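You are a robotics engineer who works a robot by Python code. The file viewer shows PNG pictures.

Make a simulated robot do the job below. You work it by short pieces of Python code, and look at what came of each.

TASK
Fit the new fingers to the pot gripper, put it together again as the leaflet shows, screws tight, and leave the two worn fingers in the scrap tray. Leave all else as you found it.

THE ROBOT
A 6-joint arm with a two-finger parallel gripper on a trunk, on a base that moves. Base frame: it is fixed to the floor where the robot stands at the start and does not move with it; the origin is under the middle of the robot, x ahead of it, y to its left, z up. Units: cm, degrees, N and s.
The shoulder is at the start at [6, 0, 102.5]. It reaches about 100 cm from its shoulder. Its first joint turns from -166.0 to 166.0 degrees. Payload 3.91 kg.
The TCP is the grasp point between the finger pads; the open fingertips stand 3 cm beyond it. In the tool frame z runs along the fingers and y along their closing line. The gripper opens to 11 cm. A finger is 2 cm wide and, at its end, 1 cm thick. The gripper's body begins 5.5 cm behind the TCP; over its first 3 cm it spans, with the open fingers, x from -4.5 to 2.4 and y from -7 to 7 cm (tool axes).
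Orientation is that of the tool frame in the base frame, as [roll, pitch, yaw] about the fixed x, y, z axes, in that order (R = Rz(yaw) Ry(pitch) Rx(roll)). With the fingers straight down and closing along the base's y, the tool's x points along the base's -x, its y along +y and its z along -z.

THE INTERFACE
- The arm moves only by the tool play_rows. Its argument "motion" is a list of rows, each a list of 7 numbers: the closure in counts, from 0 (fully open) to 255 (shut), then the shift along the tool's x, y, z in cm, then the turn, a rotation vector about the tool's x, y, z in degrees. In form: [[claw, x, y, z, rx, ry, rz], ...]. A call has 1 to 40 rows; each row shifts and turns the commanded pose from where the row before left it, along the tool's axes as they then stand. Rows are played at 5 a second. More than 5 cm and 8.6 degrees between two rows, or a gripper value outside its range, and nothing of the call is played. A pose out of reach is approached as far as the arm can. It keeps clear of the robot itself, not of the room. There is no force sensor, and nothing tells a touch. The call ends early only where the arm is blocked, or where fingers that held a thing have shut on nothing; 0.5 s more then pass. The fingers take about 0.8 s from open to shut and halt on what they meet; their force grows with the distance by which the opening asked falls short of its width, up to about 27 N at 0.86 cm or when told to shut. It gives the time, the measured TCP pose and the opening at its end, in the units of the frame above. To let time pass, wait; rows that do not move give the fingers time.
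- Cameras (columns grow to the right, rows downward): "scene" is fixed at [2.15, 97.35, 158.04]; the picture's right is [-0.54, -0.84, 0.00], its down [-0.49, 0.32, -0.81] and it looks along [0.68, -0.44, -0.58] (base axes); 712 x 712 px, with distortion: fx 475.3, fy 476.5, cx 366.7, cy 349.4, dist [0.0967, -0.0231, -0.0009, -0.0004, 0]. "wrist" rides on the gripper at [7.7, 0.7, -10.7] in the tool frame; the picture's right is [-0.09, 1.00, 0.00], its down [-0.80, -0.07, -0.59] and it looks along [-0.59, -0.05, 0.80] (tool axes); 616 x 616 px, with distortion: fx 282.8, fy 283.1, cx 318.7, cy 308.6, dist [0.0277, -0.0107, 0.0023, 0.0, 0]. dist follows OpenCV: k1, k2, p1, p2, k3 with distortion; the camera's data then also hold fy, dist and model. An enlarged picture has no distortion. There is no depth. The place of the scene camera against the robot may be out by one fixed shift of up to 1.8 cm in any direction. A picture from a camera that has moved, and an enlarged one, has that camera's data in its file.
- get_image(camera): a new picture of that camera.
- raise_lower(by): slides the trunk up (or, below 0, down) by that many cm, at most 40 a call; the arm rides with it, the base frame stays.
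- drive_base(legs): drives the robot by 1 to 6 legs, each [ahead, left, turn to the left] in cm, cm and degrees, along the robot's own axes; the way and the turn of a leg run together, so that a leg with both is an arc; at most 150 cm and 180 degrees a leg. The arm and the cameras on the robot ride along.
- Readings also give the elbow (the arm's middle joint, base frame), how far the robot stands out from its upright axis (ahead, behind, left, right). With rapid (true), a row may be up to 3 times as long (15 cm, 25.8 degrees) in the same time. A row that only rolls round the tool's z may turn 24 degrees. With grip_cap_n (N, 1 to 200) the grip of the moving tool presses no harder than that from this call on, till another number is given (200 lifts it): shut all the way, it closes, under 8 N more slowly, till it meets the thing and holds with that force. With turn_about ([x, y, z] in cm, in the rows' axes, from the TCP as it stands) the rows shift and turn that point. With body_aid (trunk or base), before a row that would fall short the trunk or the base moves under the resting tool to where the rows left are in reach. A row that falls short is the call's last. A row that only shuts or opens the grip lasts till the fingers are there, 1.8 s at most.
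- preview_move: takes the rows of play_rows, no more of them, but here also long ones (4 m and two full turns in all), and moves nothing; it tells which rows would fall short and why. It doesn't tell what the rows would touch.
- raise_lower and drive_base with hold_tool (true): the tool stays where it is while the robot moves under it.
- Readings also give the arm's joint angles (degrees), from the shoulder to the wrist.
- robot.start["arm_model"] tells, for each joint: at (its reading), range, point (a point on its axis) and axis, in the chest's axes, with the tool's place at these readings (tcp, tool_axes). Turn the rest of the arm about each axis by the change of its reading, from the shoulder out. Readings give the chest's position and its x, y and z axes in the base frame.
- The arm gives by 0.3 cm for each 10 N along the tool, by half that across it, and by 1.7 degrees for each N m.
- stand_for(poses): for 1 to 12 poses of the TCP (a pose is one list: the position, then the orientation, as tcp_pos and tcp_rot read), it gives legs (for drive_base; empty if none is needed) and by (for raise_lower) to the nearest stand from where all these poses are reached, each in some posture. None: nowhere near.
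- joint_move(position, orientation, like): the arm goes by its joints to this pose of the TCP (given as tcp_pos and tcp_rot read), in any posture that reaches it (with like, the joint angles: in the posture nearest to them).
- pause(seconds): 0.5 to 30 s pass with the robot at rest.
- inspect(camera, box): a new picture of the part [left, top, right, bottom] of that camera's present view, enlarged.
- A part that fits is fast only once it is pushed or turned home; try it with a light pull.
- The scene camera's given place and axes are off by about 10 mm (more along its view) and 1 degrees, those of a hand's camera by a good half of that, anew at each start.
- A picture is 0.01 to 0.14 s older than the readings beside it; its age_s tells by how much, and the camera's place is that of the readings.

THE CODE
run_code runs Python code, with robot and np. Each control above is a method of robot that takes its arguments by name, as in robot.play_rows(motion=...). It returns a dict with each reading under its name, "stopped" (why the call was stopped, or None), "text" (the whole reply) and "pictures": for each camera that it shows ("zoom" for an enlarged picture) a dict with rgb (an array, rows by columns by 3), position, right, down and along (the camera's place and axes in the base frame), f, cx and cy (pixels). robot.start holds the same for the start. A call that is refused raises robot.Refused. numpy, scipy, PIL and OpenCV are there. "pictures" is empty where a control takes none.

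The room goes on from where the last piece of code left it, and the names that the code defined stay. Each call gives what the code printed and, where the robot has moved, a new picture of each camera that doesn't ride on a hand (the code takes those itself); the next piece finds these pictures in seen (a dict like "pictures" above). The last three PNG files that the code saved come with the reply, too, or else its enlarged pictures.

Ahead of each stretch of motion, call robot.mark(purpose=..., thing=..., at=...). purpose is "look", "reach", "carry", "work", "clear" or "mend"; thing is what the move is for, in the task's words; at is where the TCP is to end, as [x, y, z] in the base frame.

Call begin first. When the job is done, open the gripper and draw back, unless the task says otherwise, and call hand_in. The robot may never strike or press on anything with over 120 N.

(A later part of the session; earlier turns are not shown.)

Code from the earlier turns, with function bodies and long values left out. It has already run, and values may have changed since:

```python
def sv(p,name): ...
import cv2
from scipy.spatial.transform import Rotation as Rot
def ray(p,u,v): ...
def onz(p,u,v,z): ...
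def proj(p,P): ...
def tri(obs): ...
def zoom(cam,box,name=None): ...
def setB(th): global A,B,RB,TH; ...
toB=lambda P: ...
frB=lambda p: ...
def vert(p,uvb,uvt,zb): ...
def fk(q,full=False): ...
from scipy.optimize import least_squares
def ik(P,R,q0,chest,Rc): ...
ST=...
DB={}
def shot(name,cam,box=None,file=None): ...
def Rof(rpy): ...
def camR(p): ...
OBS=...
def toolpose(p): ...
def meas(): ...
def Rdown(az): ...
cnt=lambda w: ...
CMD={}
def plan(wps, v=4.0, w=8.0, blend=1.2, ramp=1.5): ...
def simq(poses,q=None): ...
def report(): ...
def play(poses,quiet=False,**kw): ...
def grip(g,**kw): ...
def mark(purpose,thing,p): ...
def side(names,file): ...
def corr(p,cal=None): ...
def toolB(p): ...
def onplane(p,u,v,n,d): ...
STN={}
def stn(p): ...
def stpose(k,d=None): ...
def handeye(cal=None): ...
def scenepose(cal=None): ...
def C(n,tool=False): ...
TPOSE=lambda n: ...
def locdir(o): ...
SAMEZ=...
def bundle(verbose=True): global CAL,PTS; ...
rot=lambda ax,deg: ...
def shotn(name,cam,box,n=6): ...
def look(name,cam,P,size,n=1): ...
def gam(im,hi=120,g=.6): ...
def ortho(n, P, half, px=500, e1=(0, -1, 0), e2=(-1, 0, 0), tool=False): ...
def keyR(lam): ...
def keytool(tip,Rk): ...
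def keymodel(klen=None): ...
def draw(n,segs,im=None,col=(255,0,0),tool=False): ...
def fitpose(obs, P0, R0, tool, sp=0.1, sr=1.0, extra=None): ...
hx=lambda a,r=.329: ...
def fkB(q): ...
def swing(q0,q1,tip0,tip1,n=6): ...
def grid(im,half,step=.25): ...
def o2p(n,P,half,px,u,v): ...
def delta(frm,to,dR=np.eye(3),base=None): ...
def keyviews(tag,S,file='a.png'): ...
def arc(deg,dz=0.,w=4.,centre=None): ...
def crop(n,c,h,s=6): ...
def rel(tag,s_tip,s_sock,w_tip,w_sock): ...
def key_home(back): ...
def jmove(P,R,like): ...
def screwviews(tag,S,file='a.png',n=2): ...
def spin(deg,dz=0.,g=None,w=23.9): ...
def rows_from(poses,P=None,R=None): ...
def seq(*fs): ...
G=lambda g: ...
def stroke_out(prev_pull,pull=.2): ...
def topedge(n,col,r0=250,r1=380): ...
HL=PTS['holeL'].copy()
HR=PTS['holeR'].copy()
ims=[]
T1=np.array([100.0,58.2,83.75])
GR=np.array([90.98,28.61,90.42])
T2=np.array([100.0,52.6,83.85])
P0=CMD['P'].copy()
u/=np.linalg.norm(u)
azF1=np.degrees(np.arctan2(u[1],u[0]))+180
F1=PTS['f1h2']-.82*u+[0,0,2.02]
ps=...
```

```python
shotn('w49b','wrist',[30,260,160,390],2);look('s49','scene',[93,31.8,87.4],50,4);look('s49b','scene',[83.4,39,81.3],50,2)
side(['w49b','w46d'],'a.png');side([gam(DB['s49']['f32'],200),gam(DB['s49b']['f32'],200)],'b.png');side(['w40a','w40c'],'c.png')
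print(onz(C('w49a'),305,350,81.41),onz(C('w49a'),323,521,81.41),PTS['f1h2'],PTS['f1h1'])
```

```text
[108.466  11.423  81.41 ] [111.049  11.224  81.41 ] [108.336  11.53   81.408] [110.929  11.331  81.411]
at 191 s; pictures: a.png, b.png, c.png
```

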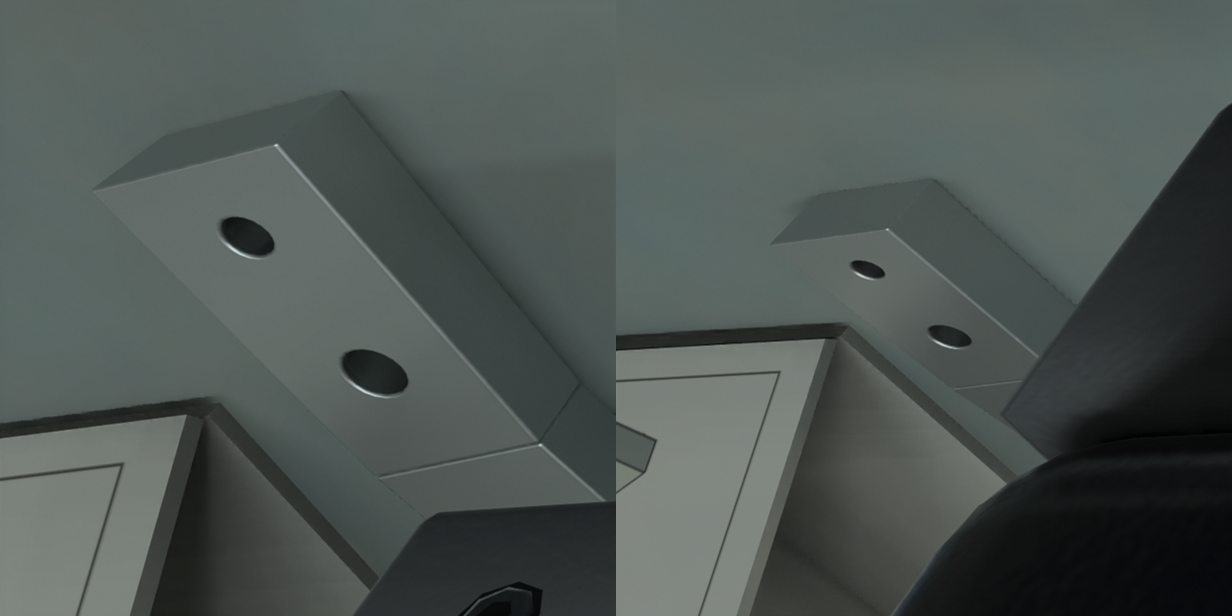

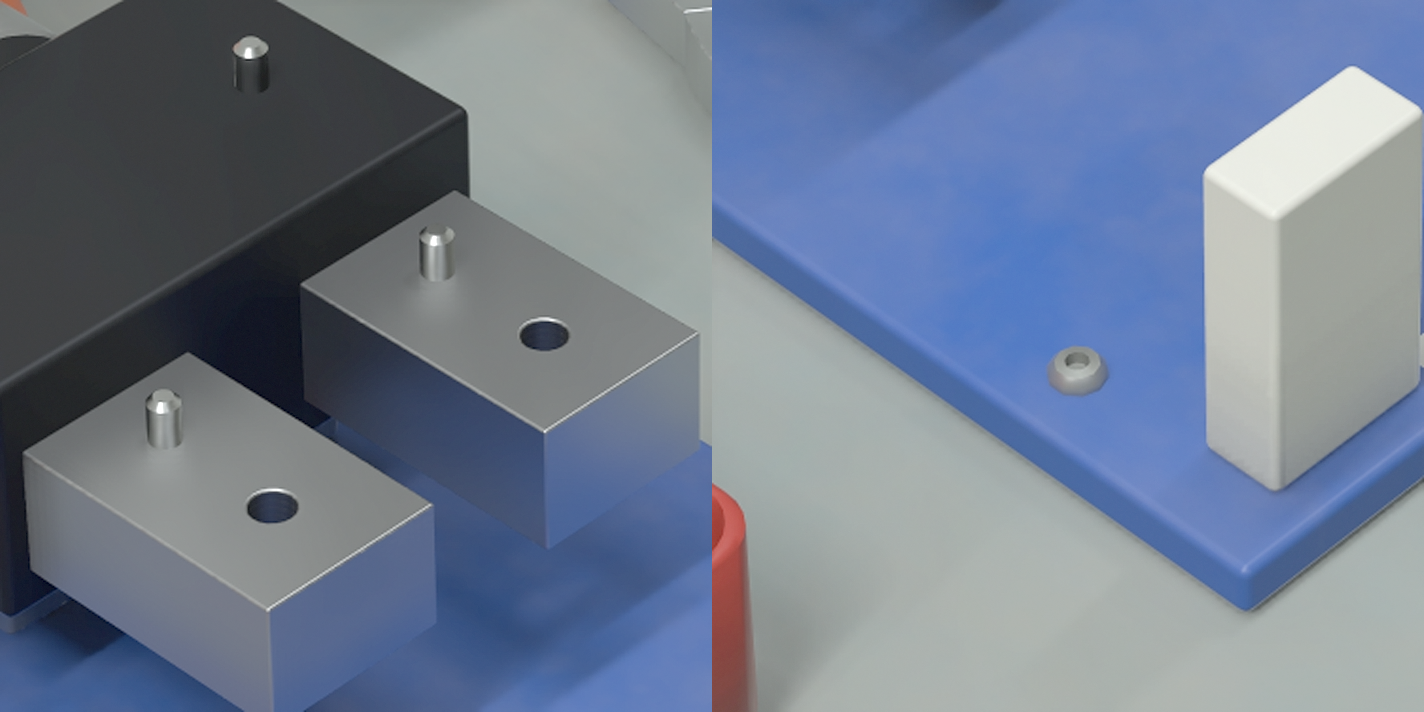

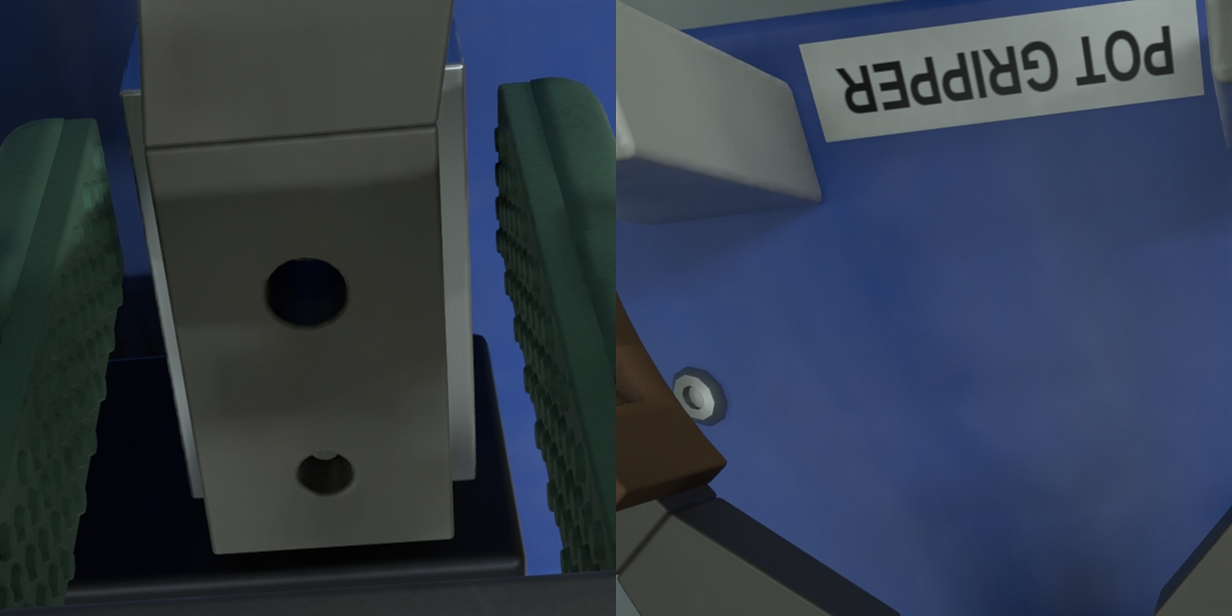

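```python
OBS['f1h2']+=[('w49a',305,350)];OBS['f1h1']+=[('w49a',323,521)];OBS['f1c2']+=[('w49a',421,192)];OBS['f1c3']+=[('w49a',160,214)]
OBS['f2h1']+=[('w49b',246.5,238),('w46d',251.5,270)];OBS['f2c1']+=[('w49b',276,145),('w46d',271,229)]
OBS['f2h2']=[('Z2',452,277),('w49b',374.5,373.5),('w46d',333.5,337)];SAMEZ[2].append('f2h2')
OBS['thL']=[('s49',272.5,505),('w46a',299,279)];OBS['dowL']=[('s49',163.5,396),('w46a',293,506),('w22a',187.5,101)];OBS['dowR']+=[('s49',436.5,232)]
OBS['jawL1']=[('s49',269,610),('w46a',501,110),('w40a',464,66)];OBS['jawL2']=[('s49',433,505),('w46a',144,141),('w40a',121,92)]
OBS['bolt3']=[('s49b',365,359.5),('w46c',337,315.5)]
OBS['bolt1']+=[('w40c',77,397)];OBS['lab2']+=[('w40c',588,95)]
SAMEZ.append(['thL','jawL1','jawL2'])
bundle(['f1h1','f1h2','f2h1','f2h2','thL','dowL','dowR','SL','SR','pL','pR','bolt3','pinL','pinR'])
for n in ('w49','w46','w40'): print(n,TPOSE(n)[0],STN[stn(DB[n])]['d'])
print('thR',onz(C('s49'),544.5,334,PTS['thL'][2]))
u=PTS['f1h1']-PTS['f1h2'];u[2]=0;u/=np.linalg.norm(u);azF1=np.degrees(np.arctan2(u[1],u[0]))+180
F1=PTS['f1h2']-.82*u+[0,0,2.02];print(F1,azF1,CMD['P'])
```

```text
CAL [ 0.055  0.048 -0.493  0.106 -0.184  0.112 -0.509 -0.536  0.527  0.05   0.758 -0.367] cost 51.1543240056759
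sd  [0.025 0.028 0.038 0.051 0.049 0.052 0.159 0.15  0.105 0.071 0.077 0.067]
f1h1 [110.968  11.27   81.406] [('Z2', [0.0, 0.2]), ('w1c', [-0.1, 0.2]), ('w49a', [0.0, -0.0])]
f1h2 [108.382  11.469  81.403] [('Z2', [0.0, -0.1]), ('w1c', [0.2, 0.5]), ('w49a', [-0.1, -0.2])]
f2h1 [107.851  -4.083  81.405] [('Z2', [-0.2, 0.2]), ('w1c', [-0.3, 0.3]), ('w49b', [-0.0, -0.3]), ('w46d', [0.1, 0.2])]
SL [91.759 34.987 89.16 ] [('s11', [-0.1, -0.4]), ('w11a', [-0.2, -0.1])]
SR [91.721 28.581 89.173] [('s11', [-0.2, 0.1]), ('w11b', [0.0, -0.1]), ('w15a', [-0.2, -0.1])]
pL [94.355 34.978 88.376] [('s11', [0.0, 0.8]), ('w11a', [0.1, -0.0]), ('w11d', [-0.1, 0.1]), ('w22a', [0.2, 0.2]), ('w15c', [-0.0, 0.3])]
pR [94.325 28.564 88.356] [('s11', [-0.0, 0.7]), ('w11b', [-0.2, 0.1]), ('w22a', [0.9, 0.7]), ('w15a', [0.4, 0.4])]
pinL [99.155 35.15  89.391] [('s11', [0.0, -0.3]), ('w15c', [-0.1, -0.2]), ('w22b', [-0.1, -0.2])]
pinR [99.126 28.345 89.387] [('s11', [-0.1, 0.0]), ('w15b', [-0.0, -0.0]), ('w22b', [0.0, 0.1])]
dowR [94.316 28.581 87.856] [('w15a', [-0.1, -0.3]), ('w22a', [-0.6, -0.8]), ('s49', [0.3, -0.7])]
f2h2 [110.438  -3.837  81.404] [('Z2', [0.3, 0.1]), ('w49b', [-0.0, 0.0]), ('w46d', [0.1, 0.1])]
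thL [91.751 34.982 87.001] [('s49', [0.2, 0.7]), ('w46a', [-0.1, 0.4])]
dowL [94.351 34.968 87.886] [('s49', [-0.1, 0.2]), ('w46a', [-0.1, 0.2]), ('w22a', [-0.0, 0.2])]
bolt3 [83.376 39.01  81.316] [('s49b', [0.3, 0.1]), ('w46c', [0.1, 0.2])]
w49 [107.395  11.624  85.127] [-0.078  0.026 -0.029  0.016  0.005 -0.035]
w46 [90.928 28.686 90.376] [-0.002  0.028 -0.011 -0.008 -0.02   0.079]
w40 [90.943 35.011 90.307] [ 0.082  0.027  0.003  0.006 -0.001  0.012]
thR [91.726 28.587 87.001]
[107.565  11.532  83.423] 175.60130591249077 [107.519  11.592  85.228]
at 191 s; pictures: none, as the robot has not moved
```

```python
Pg=np.array([107.67,11.50,83.43])
play(plan([(Pg,Rdown(azF1),None,1.0)])+[(Pg,Rdown(azF1),255)])
shotn('w50a','wrist',[260,240,380,360],2);shotn('w50b','wrist',[270,90,400,220],2)
side([gam(DB[n]['f32'],220,.8) for n in('w50a','w50b')],'a.png')
P,R=TPOSE('w50a');print(P,R.T@(PTS['f1h1']-P),R.T@(PTS['f1h2']-P))
mark('carry','new left finger',[90.93,34.99,90.3])
Pj=np.array([90.95,34.97,90.35+1.35])
ps=plan([(Pg+[0,0,1.5],None,None,1.2),(Pg+[-4,1,12],None,None,4),(Pj+[0,-4,3.6],Rdown(179.7),None),(Pj+[0,0,2],None,None,2.5),(Pj,None,None,1.2)],v=4.2,blend=.8)
print(np.array([p for p,_,_ in ps]).round(1),simq(ps)[1])
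if abs(ST['gripper_width']-2.95)<.15:
    play(ps)
    shotn('w51a','wrist',[260,240,380,360],2);shotn('w51b','wrist',[270,90,400,220],2);shotn('w51c','wrist',[110,0,310,200],2);shotn('w51d','wrist',[160,230,280,350],2);look('s51','scene',[91,34,88.5],60,3)
    side([gam(DB[n]['f32'],220,.8) for n in('w51a','w51b')],'a.png');side([gam(DB[n]['f32'],220,.8) for n in('w51c','w51d')],'b.png');side([gam(DB['s51']['f32'],200)],'c.png')
```

```text
t 193.4 P [107.562  11.638  83.403] dev [-0.108  0.138 -0.027] rot dev [-0.122 -0.003 -0.015] w 2.96 q [9.6, 59.8, 0.0, 64.5, -0.1, 55.6, -5.0] stopped None
[107.575  11.586  83.407] [-3.411 -0.049  1.994] [-0.818 -0.049  2.002]
[[107.7  11.5  83.8]
 [107.4  11.6  85.3]
 [106.5  11.8  88.1]
 [105.1  12.1  91.7]
 [103.6  13.1  94.5]
 [101.5  15.6  95.4]
 [ 99.3  18.9  95.4]
 [ 97.   22.2  95.4]
 [ 94.7  25.5  95.3]
 [ 92.5  28.8  95.3]
 [ 91.2  31.6  94.9]
 [ 91.   33.8  94.1]
 [ 91.   34.9  93.1]
 [ 91.   35.   92.1]
 [ 91.   35.   91.7]] 3.421384026833012e-11
t 197.6 P [90.907 34.957 91.585] dev [-0.043 -0.013 -0.115] rot dev [ 0.03   0.037 -0.19 ] w 2.96 q [-17.4, 34.8, 0.0, 98.9, 0.1, 46.3, 18.0] stopped None
at 198 s; pictures: scene, a.png, b.png, c.png
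```

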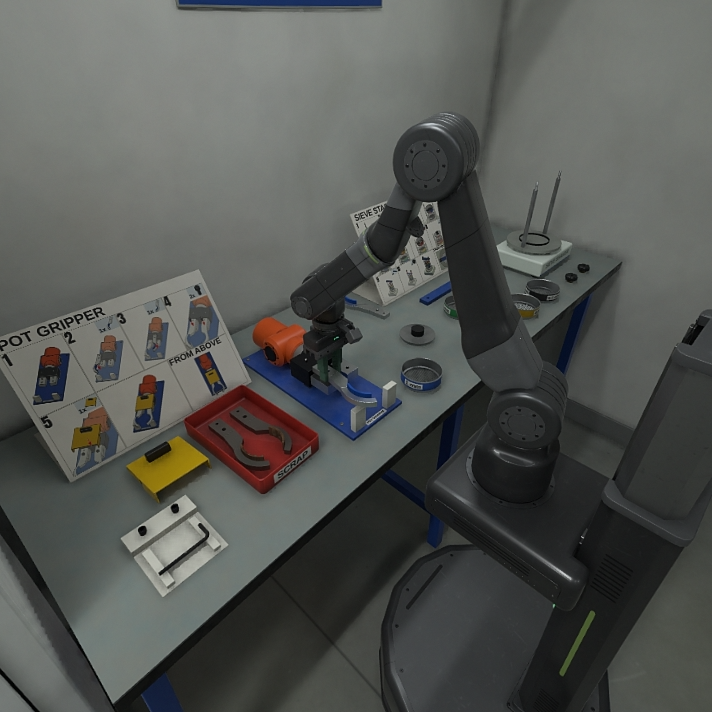

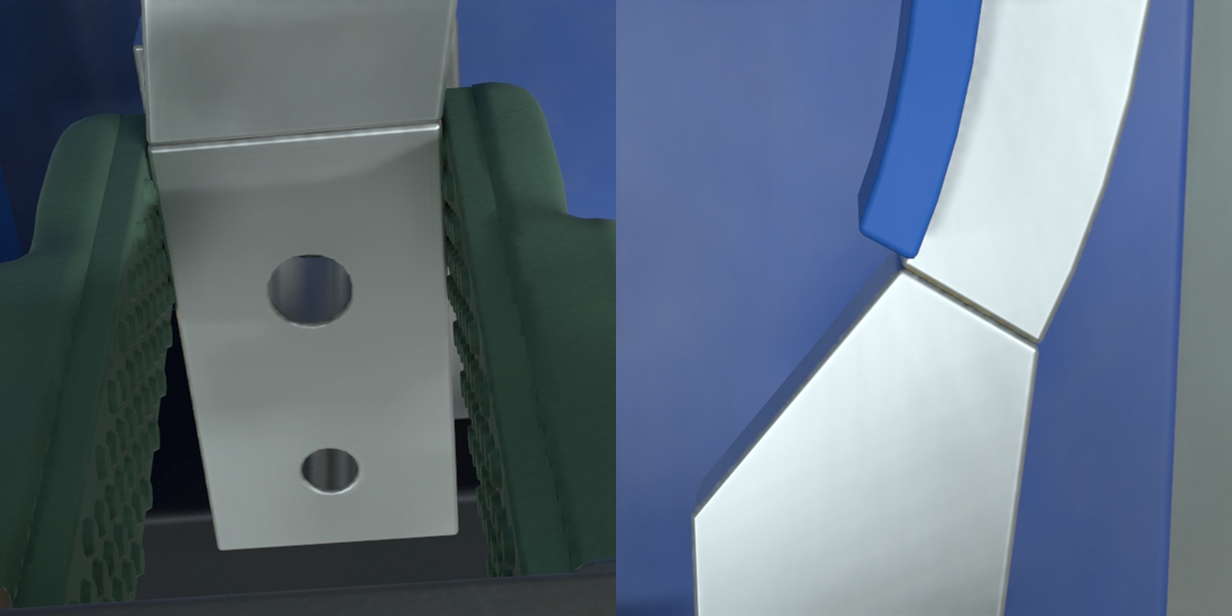

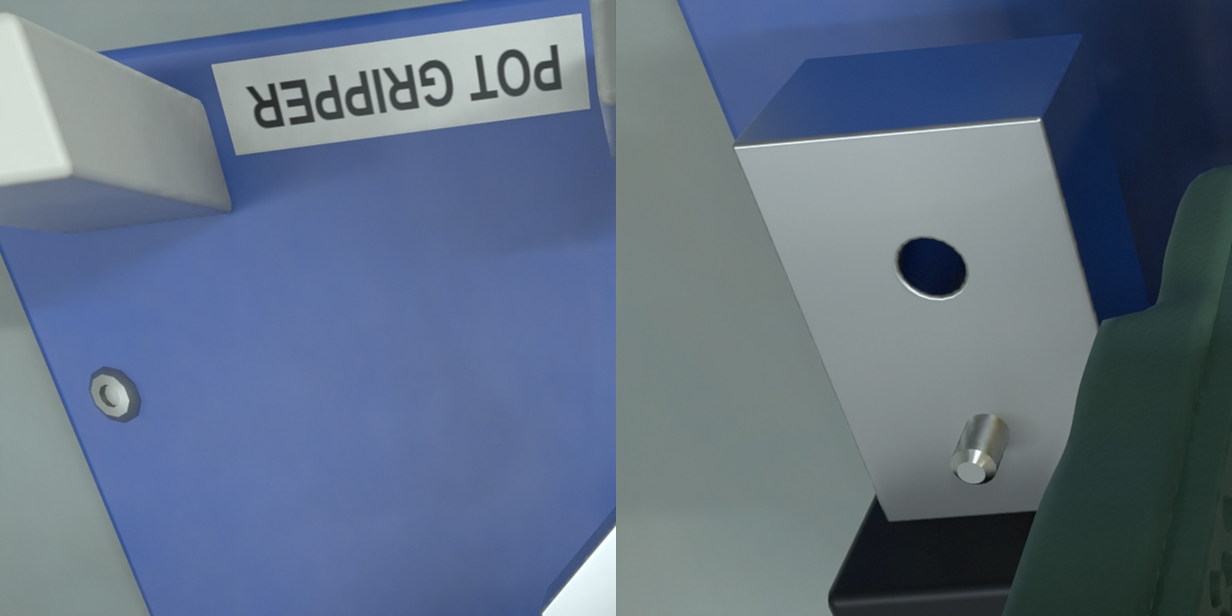

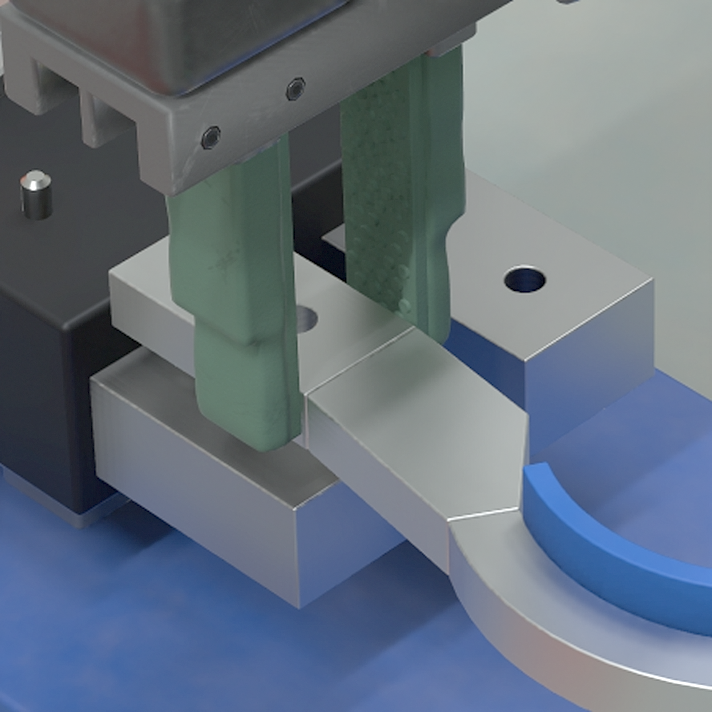

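```python
def localize(obs):
    k=stn(DB[obs[0][0]])
    def res(d):
        STN[k]['d']=d
        return np.concatenate([d/.06]+[(proj(C(n),PTS[p] if isinstance(p,str) else p)[0]-(u,v))/.8 for n,p,u,v in obs])
    s=least_squares(res,np.zeros(6));STN[k]['d']=s.x;print('station',s.x,'res',s.fun[6:].round(1),'true-cmd',stpose(k)[0]-CMD['P'])
PTS['thR']=THR=onz(C('s49'),544.5,334,PTS['thL'][2])
localize([('w51d','thR',316,268),('w51d','dowR',355,472),('w51c','bolt1',109.5,395.5),('w51c','lab2',590,108),('w51c','lab1',581,14)])
pts={k:tri(o) for k,o in dict(so=[(C('s51'),307,393),(C('w51a'),440,122)],si=[(C('s51'),415,327),(C('w51a'),149,146)],k=[(C('s51'),448,520),(C('w51b'),423,346)],r=[(C('s51'),108,272),(C('w51a'),458,533)]).items()}
print(pts,PTS['oLk'])
zt=np.mean([pts[k][0][2] for k in('so','si','r')])
h1=onz(C('w51a'),330,471,zt);h2=onz(C('w51a'),310,290.5,zt);print(h1-PTS['dowL'],h2-PTS['thL'],pts['k'][0]-PTS['oLk'])
```

```text
station [ 0.016  0.051  0.    -0.004  0.028  0.036] res [-0.9  1.4  1.3 -0.9  0.4 -0.9  0.   0.1 -0.7 -0.1] true-cmd [-0.055  0.007 -0.123]
{'so': (array([89.789, 36.473, 89.685]), [0.019, 0.019]), 'si': (array([89.816, 33.525, 89.596]), [0.022, 0.022]), 'k': (array([85.217, 37.232, 89.632]), [0.004, 0.004]), 'r': (array([95.511, 36.448, 89.572]), [0.007, 0.007])} [85.238 37.187 88.355]
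[-0.052 -0.003  1.732] [-0.051 -0.006  2.616] [-0.021  0.045  1.277]
at 198 s; pictures: none, as the robot has not moved
```

```python
P0=CMD['P'].copy();R1=rot([0,0,1],.15)@CMD['R']
play(plan([(P0+[.06,0,-.3],R1,None,.4),(P0+[.06,0,-1.42],None,None,.4)],blend=.5))
shotn('w52a','wrist',[260,240,380,360],2);shotn('w52b','wrist',[270,90,400,220],2);look('s52','scene',[91,34,88.5],60,3)
side([gam(DB[n]['f32'],220,.8) for n in('w52a','w52b')],'a.png');side([gam(DB['s52']['f32'],200)],'c.png')
```

```text
t 199.0 P [90.889 35.028 90.372] dev [-0.121  0.058  0.092] rot dev [-0.033  0.139  0.112] w 2.96 q [-17.4, 36.3, 0.0, 99.2, -0.1, 44.5, 17.7] stopped None
at 199 s; pictures: scene, a.png, c.png
```

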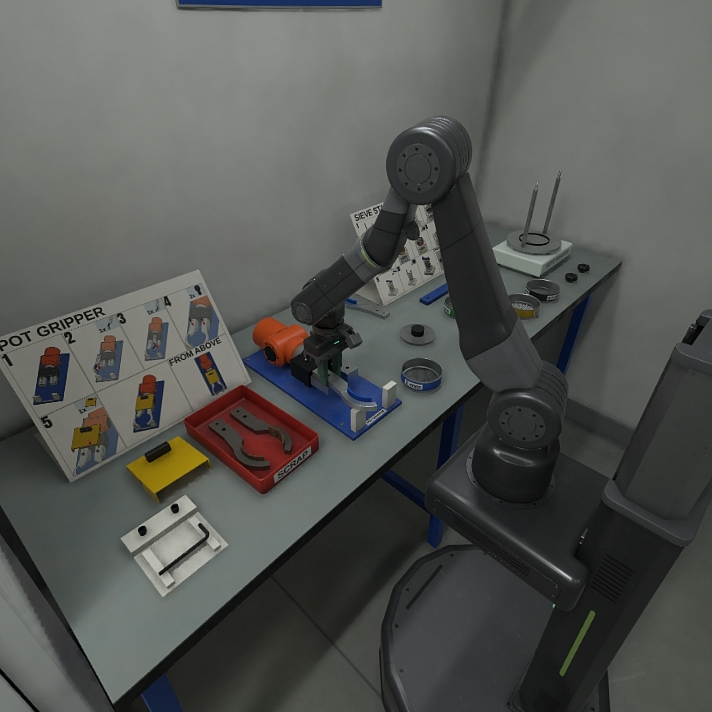

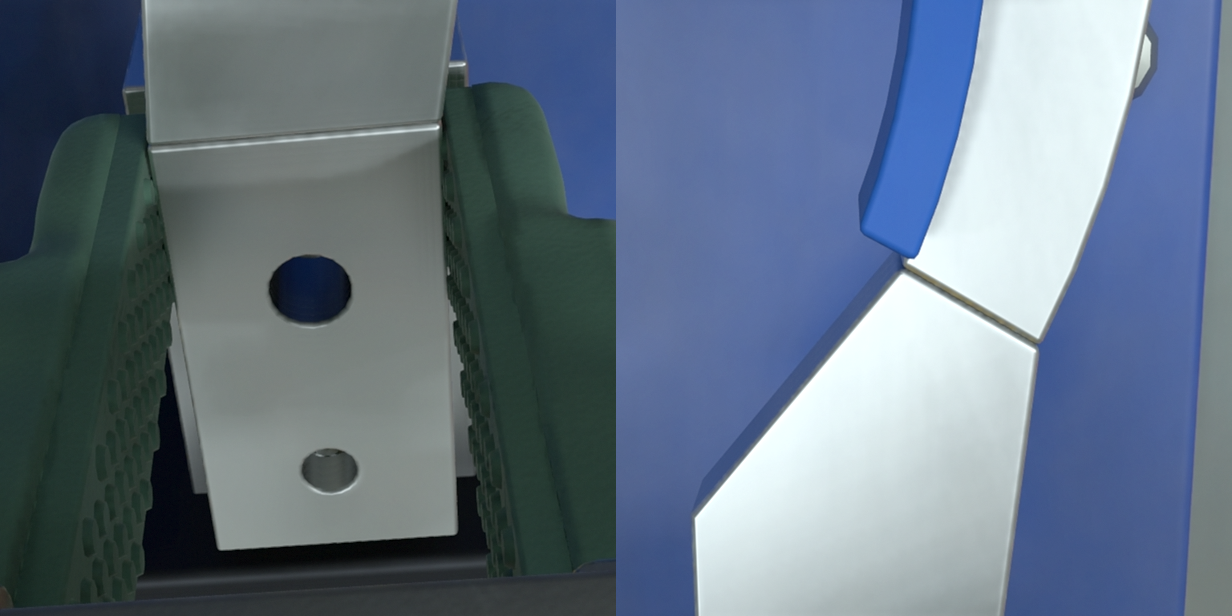

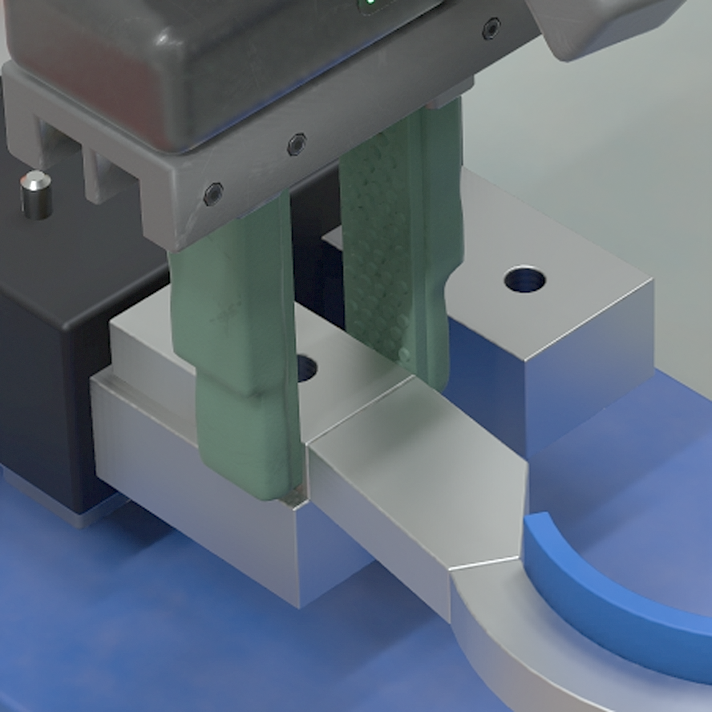

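```python
zt=PTS['oLk'][2]
print(onz(C('s52'),450,570,zt)-PTS['oLk'],onz(C('s52'),308,443,zt)-onz(C('s11'),385,547,zt),onz(C('s52'),110,321,zt)-onz(C('s11'),147,399,zt))
lc,e=tri([(C('w49b'),188,415),(C('w46d'),209,339)]);print(lc,e)
lt=onplane(C('gs'),207,235,[0,1,0],lc[1]);print(lt,onplane(C('Z2'),410,0,[0,1,0],lc[1]))
u=PTS['f2h2']-PTS['f2h1'];u[2]=0;u/=np.linalg.norm(u);azF2=np.degrees(np.arctan2(u[1],u[0]))+180
F2=PTS['f2h2']+.82*u+[0,0,2.0];print(F2,azF2)
Q,e=simq([(F2,Rdown(azF2),0)]+[(F2+(np.array([90.9,28.6,92])-F2)*s,Rdown(azF2+(359.7-azF2)*s),0) for s in (.25,.5,.75,1)]);print(Q,e)
```

```text
[ 0.011 -0.001  0.   ] [ 0.046 -0.021  0.   ] [0.025 0.003 0.   ]
[111.403  -8.353  80.534] [0.01, 0.01]
[126.422  -8.353 106.342] [116.966  -8.353  89.614]
[111.254  -3.759  83.404] 185.42727023749424
[[  21.653   70.668    0.      40.296    0.018   69.035  -26.9  ]
 [  16.493   59.208    0.      61.641    0.02    59.148  -65.313]
 [   9.945   49.833    0.      77.596    0.022   52.566 -102.336]
 [   1.574   41.534    0.      90.081    0.022   48.377 -137.535]
 [  -9.044   34.065    0.      99.452    0.021   46.472 -170.485]] 1.8454399089031683e-11
at 199 s; pictures: none, as the robot has not moved
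```

```python
mark('clear','new left finger',CMD['P']+[0,0,5])
P0=CMD['P'].copy()+[0,0,.1]
play([(P0,CMD['R'],255),(P0,CMD['R'],cnt(4.2))])
mark('reach','new right finger',F2)
Fc=F2+[.1,-.03,.1]
ps=plan([(P0+[0,0,1.5],None,None,1.5),(P0+[1,-2,5.5],None,None,3.5),(Fc+[-2,3,9],Rdown(azF2),None),(Fc+[0,0,4.5],None,None,3.5),(Fc+[0,0,1.7],None,None,2)],v=4.6,blend=.8)
print(np.array([p for p,_,_ in ps]).round(1),simq(ps)[1])
play(ps)
shot('w53','wrist');shotn('w53a','wrist',[255,185,385,315],2);side(['w53','w53a'],'a.png');look('s53','scene',F2+[0,0,2],90,1);look('s53b','scene',[91,34,88.5],60,3);side([DB['s53']['rgb'],gam(DB['s53b']['f32'],200)],'b.png')
```

```text
t 199.9 P [90.966 35.081 90.295] dev [-0.044  0.111 -0.085] rot dev [-0.104 -0.026  0.154] w 4.22 q [-17.4, 36.4, 0.0, 99.1, -0.1, 44.4, 17.8] stopped None
[[ 91.   35.   90.8]
 [ 91.2  34.5  92.6]
 [ 92.   33.   94.8]
 [ 93.5  30.   95.6]
 [ 95.5  26.2  95.2]
 [ 97.5  22.3  94.8]
 [ 99.5  18.4  94.4]
 [101.5  14.6  94. ]
 [103.4  10.7  93.7]
 [105.4   6.9  93.3]
 [107.4   3.   92.9]
 [109.2  -0.3  92. ]
 [110.5  -2.5  89.9]
 [111.2  -3.6  87.6]
 [111.4  -3.8  85.8]
 [111.4  -3.8  85.2]] 1.2173582399624145e-10
t 204.1 P [111.249  -3.648  85.086] dev [-0.105  0.142 -0.119] rot dev [ 0.044 -0.115 -0.134] w 4.22 q [21.6, 68.7, 0.0, 41.1, 0.1, 70.0, -26.6] stopped None
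at 204 s; pictures: scene, a.png, b.png
```

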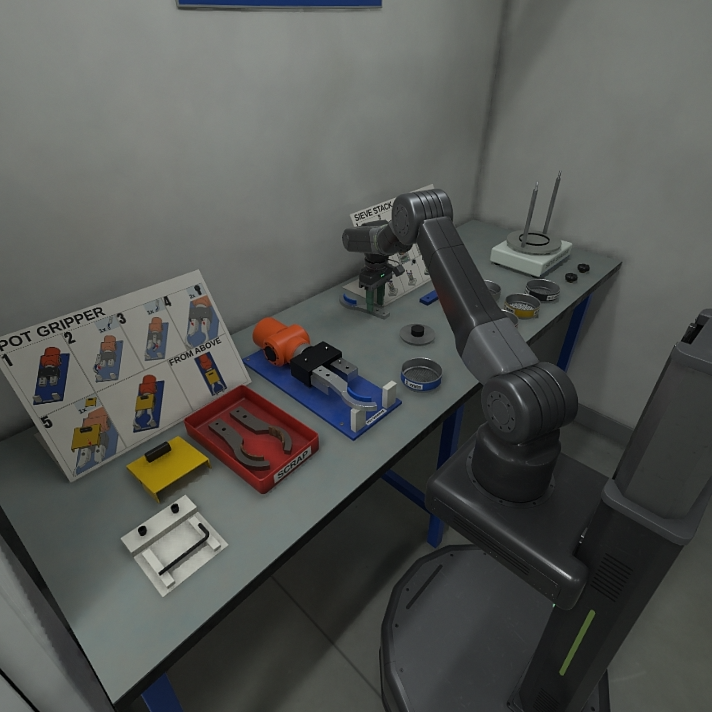

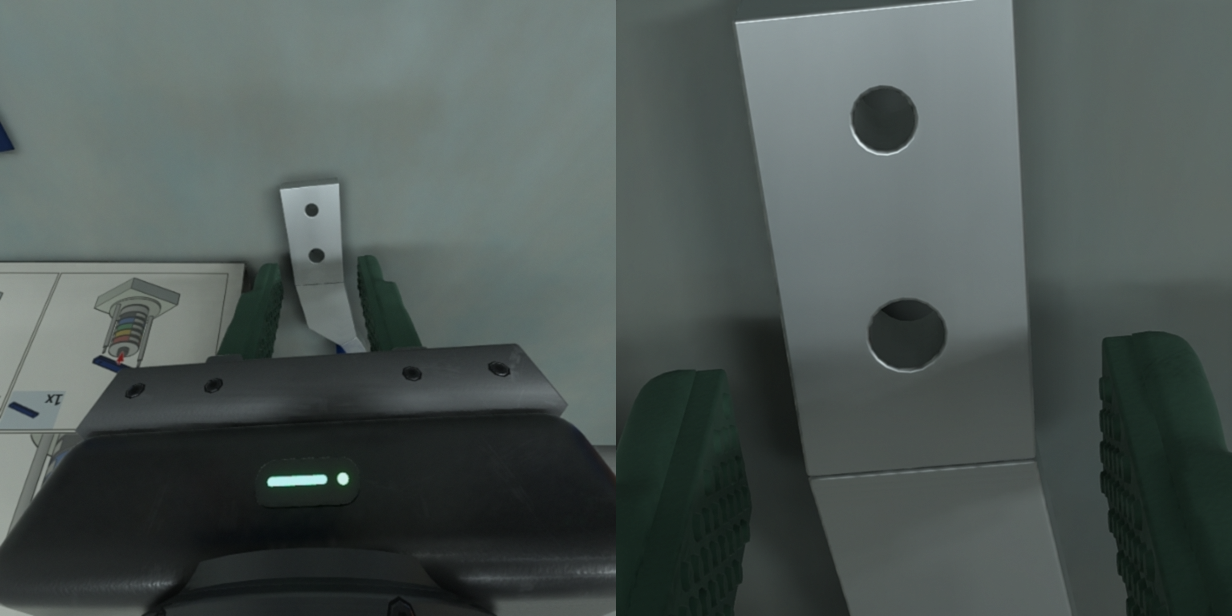

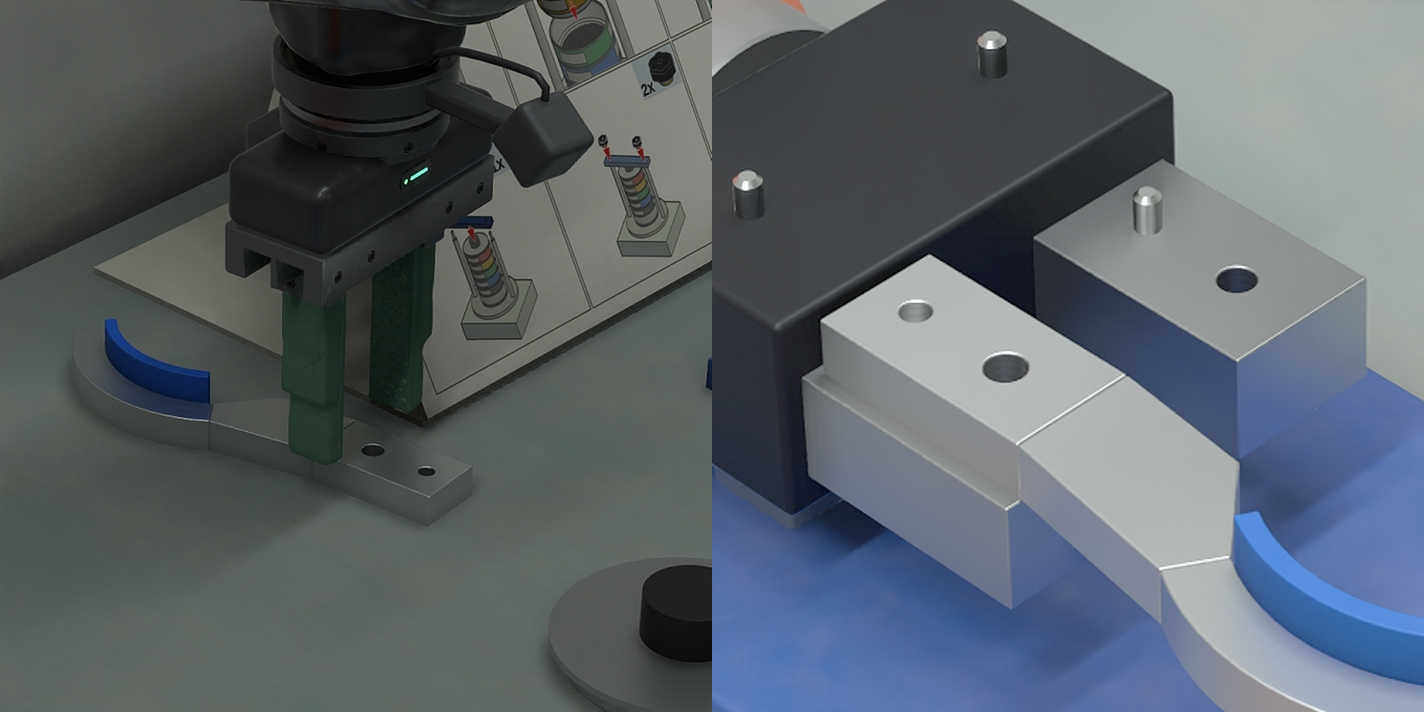

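```python
localize([('w53a','f2h1',268,120),('w53a','f2h2',291,335.5)])
P,R=TPOSE('w53a');Pg=CMD['P']+(F2-P)-[0,0,.03];print(Pg)
play(plan([(Pg,None,None,1.0)])+[(Pg,CMD['R'],255)])
shotn('w54a','wrist',[255,175,385,305],2)
mark('carry','new right finger',[90.9,28.59,90.35])
Pj=np.array([90.93,28.59,90.35+1.35])
ps=plan([(Pg+[0,0,1.5],None,None,1.2),(Pg+[-3,1,11],None,None,4),([99,12,97],Rdown(275),None),(Pj+[0,-1,3.5],Rdown(355),None),(Pj+[0,0,1.5],Rdown(359.7),None,2),(Pj,None,None,1.2)],v=4.2,w=8.4,blend=.8)
print(np.array([np.r_[p,p+r@[-14.7,0,3.4]] for p,r,_ in ps[::2]]).round(1),simq(ps)[1])
pv=robot.preview_move(motion=rows_from(ps))['text'];print(pv)
if abs(ST['gripper_width']-2.95)<.15 and pv.startswith('every'):
    play(ps)
    shot('w55','wrist');shotn('w55a','wrist',[255,175,385,305],2);look('s55','scene',[91,29.5,88.5],60,3)
    side([gam(DB[n]['f32'],220,.8) for n in('w54a','w55a')],'a.png');side([gam(DB['s55']['f32'],200),'w55'],'b.png')
```

```text
station [-0.033 -0.005 -0.018 -0.     0.002  0.006] res [-0.3  0.1  0.3 -0.2] true-cmd [-0.116  0.1   -0.046]
[111.37  -3.86  83.42]
t 206.6 P [111.278  -3.731  83.425] dev [-0.091  0.128  0.005] rot dev [ 0.31  -0.107 -0.222] w 2.95 q [21.7, 70.4, 0.0, 40.7, 0.3, 68.9, -26.9] stopped None
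[[111.4  -3.9  83.8 126.   -2.5  80.4]
 [110.2  -3.5  88.6 124.8  -2.1  85.2]
 [108.   -2.2  94.3 122.5   0.3  90.9]
 [106.2   0.6  95.  119.4   7.   91.6]
 [104.5   3.3  95.5 115.3  13.3  92.1]
 [102.7   6.1  96.  110.2  18.7  92.6]
 [101.    8.9  96.5 104.5  23.1  93.1]
 [ 99.2  11.7  96.9  98.5  26.3  93.5]
 [ 97.5  14.8  96.7  92.7  28.7  93.3]
 [ 95.9  18.1  96.3  87.2  29.9  92.9]
 [ 94.2  21.3  95.9  82.5  30.2  92.5]
 [ 92.5  24.6  95.5  78.7  29.7  92.1]
 [ 91.1  27.6  94.7  76.4  28.9  91.3]
 [ 90.9  28.6  92.1  76.2  28.7  88.7]] 1.7638403856906674e-10
every row is in reach
t 213.1 P [90.871 28.593 91.571] dev [-0.059  0.003 -0.129] rot dev [ 0.301 -0.243 -0.342] w 2.95 q [-9.1, 34.2, 0.0, 99.9, 0.2, 45.6, -170.3] stopped None
at 213 s; pictures: scene, a.png, b.png
```

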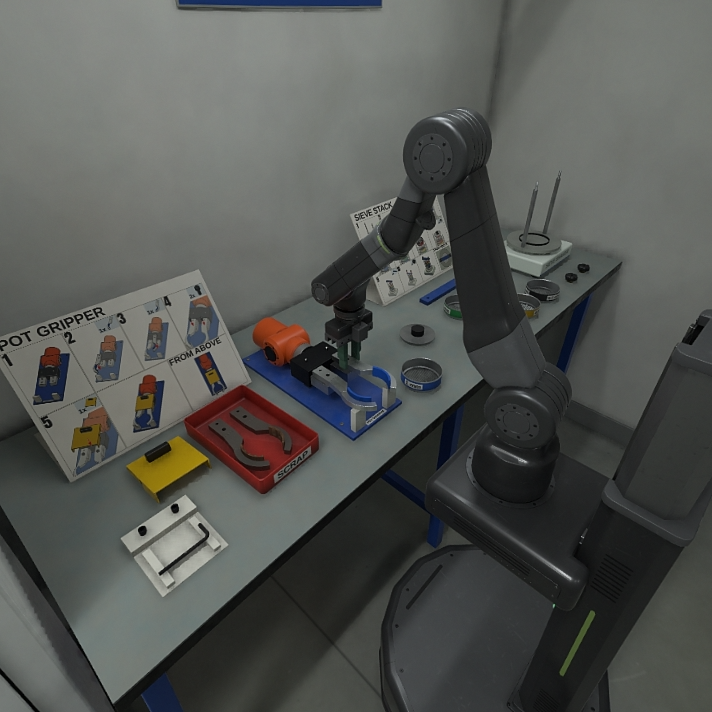

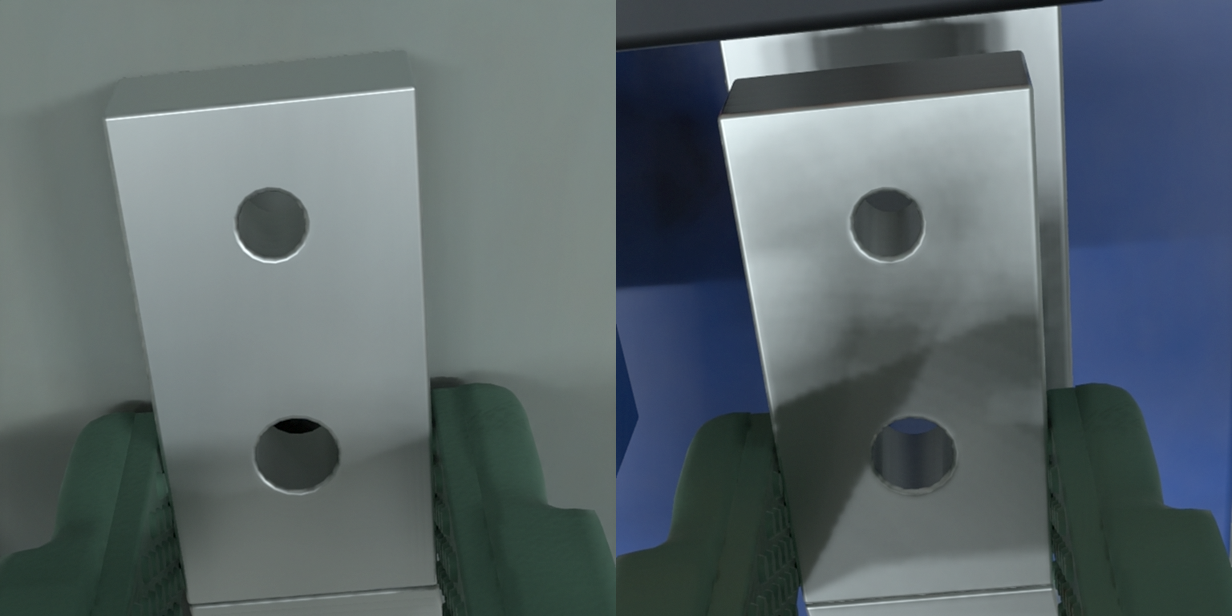

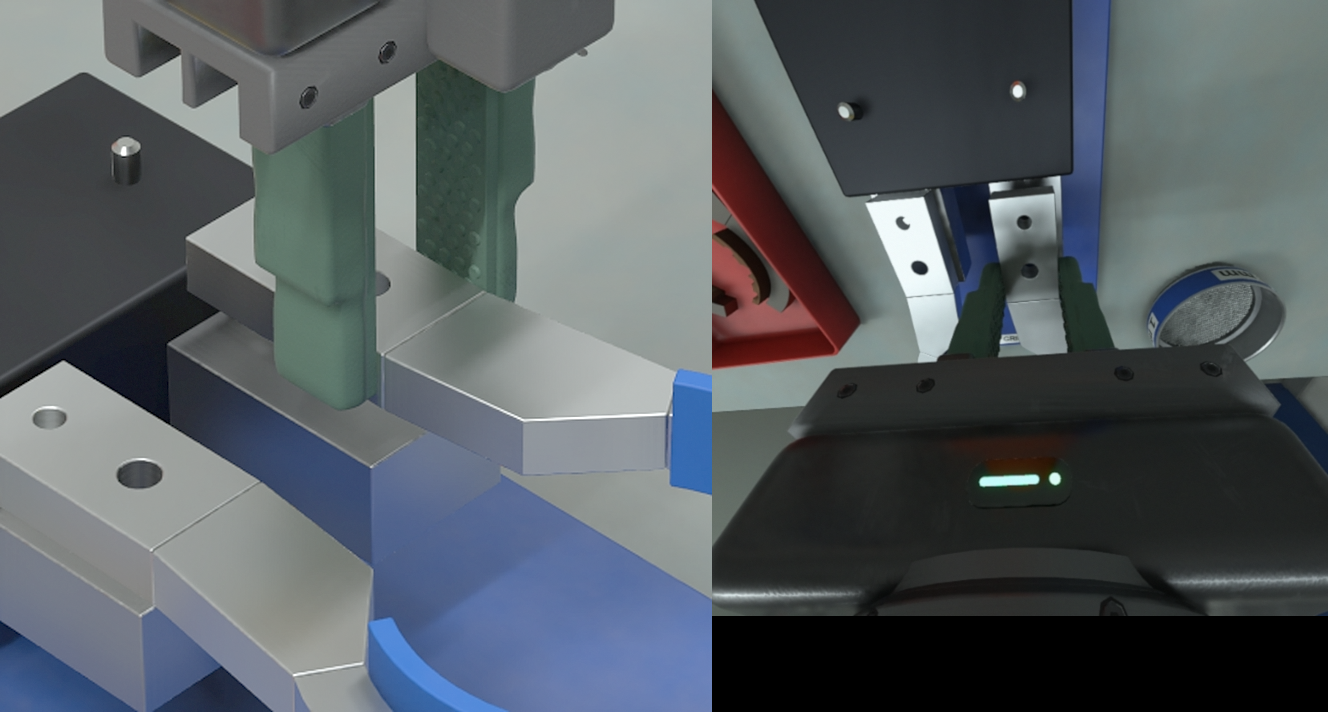

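```python
def pintop(tag,name):
    n='w'+tag+name;look(n,'wrist',PTS[name],104,2);im=ortho(n,PTS[name],.6,240).mean(2)
    gy,gx=np.gradient(cv2.GaussianBlur(im,(0,0),1.5));best=(-1,0,0)
    an=np.linspace(0,2*np.pi,48,endpoint=False);from scipy.ndimage import map_coordinates as mc
    U,V=np.meshgrid(np.arange(70,170,1.),np.arange(70,170,1.))
    for r in (32,34,36):
        x=U[...,None]+r*np.cos(an);y=V[...,None]+r*np.sin(an)
        s=np.sqrt(np.abs(mc(gx,[y,x],order=1)*np.cos(an)+mc(gy,[y,x],order=1)*np.sin(an))).mean(-1);i=np.unravel_index(s.argmax(),s.shape)
        if s[i]>best[0]: best=(s[i],U[i],V[i],r)
    vis=np.repeat(np.clip(im,0,255).astype(np.uint8)[...,None],3,2).copy();cv2.circle(vis,(int(best[1]),int(best[2])),best[3],(255,0,0),1)
    _,u,v=o2p(n,PTS[name],.6,240,best[1],best[2]);return (n,name,u,v),vis
o1,v1=pintop('55','pinL');o2,v2=pintop('55','pinR');side([v1,v2],'a.png')
localize([o1,o2])
pts={k:tri(o) for k,o in dict(so=[(C('s55'),483,291),(C('w55a'),437,585)],si=[(C('s55'),383,353),(C('w55a'),189,603)],r=[(C('s55'),185,241),(C('w55a'),103,120)]).items()}
print(pts,PTS['oRc1'])
zt=np.mean([pts[k][0][2] for k in('so','si','r')])
h1=onz(C('w55a'),271.5,225.5,zt);h2=onz(C('w55a'),297,455.5,zt);print(h1-PTS['dowR'],h2-PTS['thR'],onz(C('s55'),523,420,zt)-PTS['oRi'],pts['r'][0]-PTS['oRc1'])
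P,R=TPOSE('w55');print(Rot.from_matrix(R@Rdown(359.7).T).as_rotvec(degrees=True))
```

```text
station [ 0.009  0.016  0.016  0.001 -0.003  0.077] res [ 0.   0.7 -0.1 -0.7] true-cmd [-0.069  0.085 -0.047]
{'so': (array([89.793, 27.228, 89.685]), [0.03, 0.03]), 'si': (array([89.81 , 30.154, 89.706]), [0.008, 0.008]), 'r': (array([95.423, 30.155, 89.637]), [0.021, 0.021])} [95.513 30.044 88.36 ]
[-0.068  0.074  1.82 ] [-0.075  0.085  2.674] [-0.018  0.115  1.301] [-0.09   0.111  1.278]
[ 0.24  -0.221 -0.3  ]
at 213 s; pictures: a.png
```

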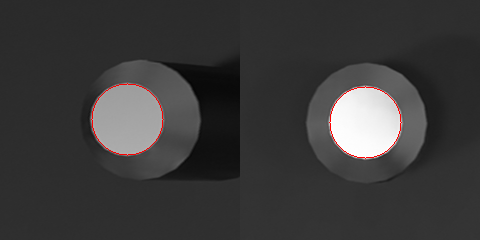

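```python
P0=CMD['P'].copy();R1=rot([0,0,1],.15)@CMD['R']
play(plan([(P0+[.07,-.085,-.25],R1,None,.3),(P0+[.07,-.085,-1.44],None,None,.4)],blend=.5))
shotn('w56a','wrist',[255,175,385,305],2);look('s56','scene',[91,29.5,88.5],60,3)
side([gam(DB['s56']['f32'],200),gam(DB['w56a']['f32'],220,.8)],'a.png')
```

```text
t 214.4 P [90.886 28.517 90.377] dev [-0.114  0.012  0.117] rot dev [-0.086  0.651 -0.132] w 2.95 q [-9.1, 36.1, 0.0, 99.7, 0.0, 44.7, -170.5] stopped None
at 214 s; pictures: scene, a.png
```

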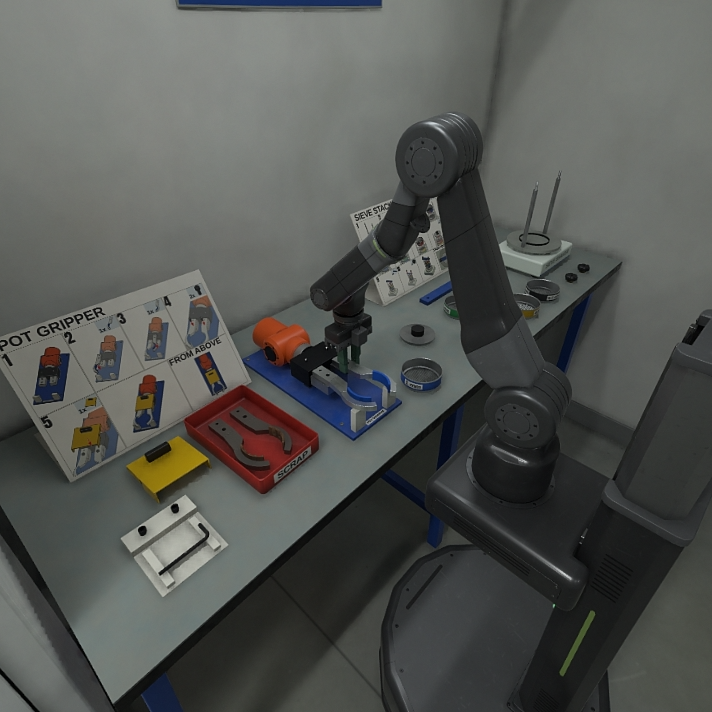

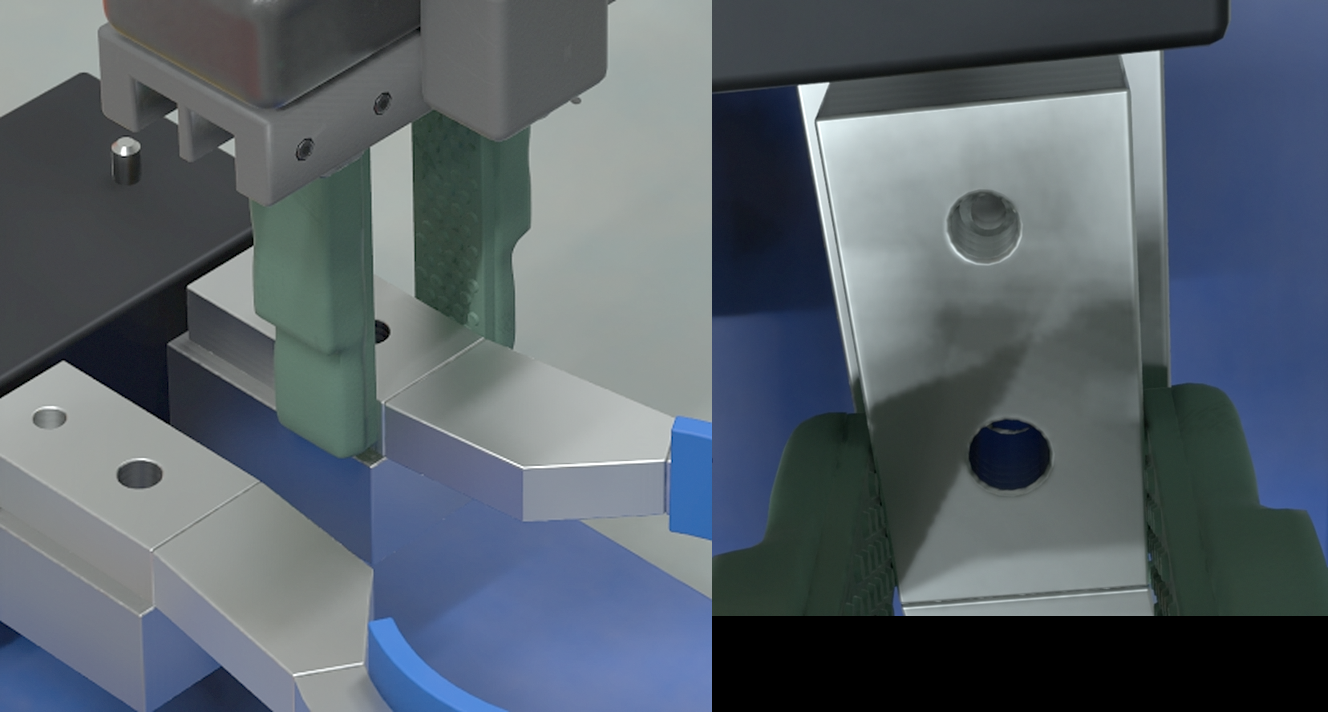

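```python
mark('clear','new right finger',CMD['P']+[0,0,5])
P0=CMD['P'].copy()+[0,0,.05]
play([(P0,CMD['R'],cnt(4.2))]+[(P0,CMD['R'],cnt(4.2))]*2)
shotn('w57a','wrist',[255,175,385,305],2);look('s57','scene',[91,29.5,88.5],60,3)
side([gam(DB['s57']['f32'],200),gam(DB['w57a']['f32'],220,.8)],'a.png')
look('s57r','scene',(HL+HR)/2+[0,0,.5],60,3)
def circ(c,r,n=24,R=np.eye(3)):
    a=np.linspace(0,2*np.pi,n+1);p=np.array(c)+np.stack([r*np.cos(a),r*np.sin(a),0*a],1)@R.T;return list(zip(p[:-1],p[1:]))
HL=PTS['holeL'].copy();HR=PTS['holeR'].copy()
side([draw('s57r',circ(HL+[0,0,1.2],.64)+circ(HR+[0,0,1.2],.64)+circ(HL+[0,0,.4],.64)+circ(HR+[0,0,.4],.64),gam(DB['s57r']['f32'],150))],'b.png')
```

```text
t 215.6 P [90.912 28.636 90.22 ] dev [-0.088  0.131 -0.09 ] rot dev [-0.173 -0.061 -0.015] w 4.24 q [-9.2, 36.0, 0.0, 100.3, -0.3, 43.6, -170.1] stopped None
at 216 s; pictures: scene, a.png, b.png
```

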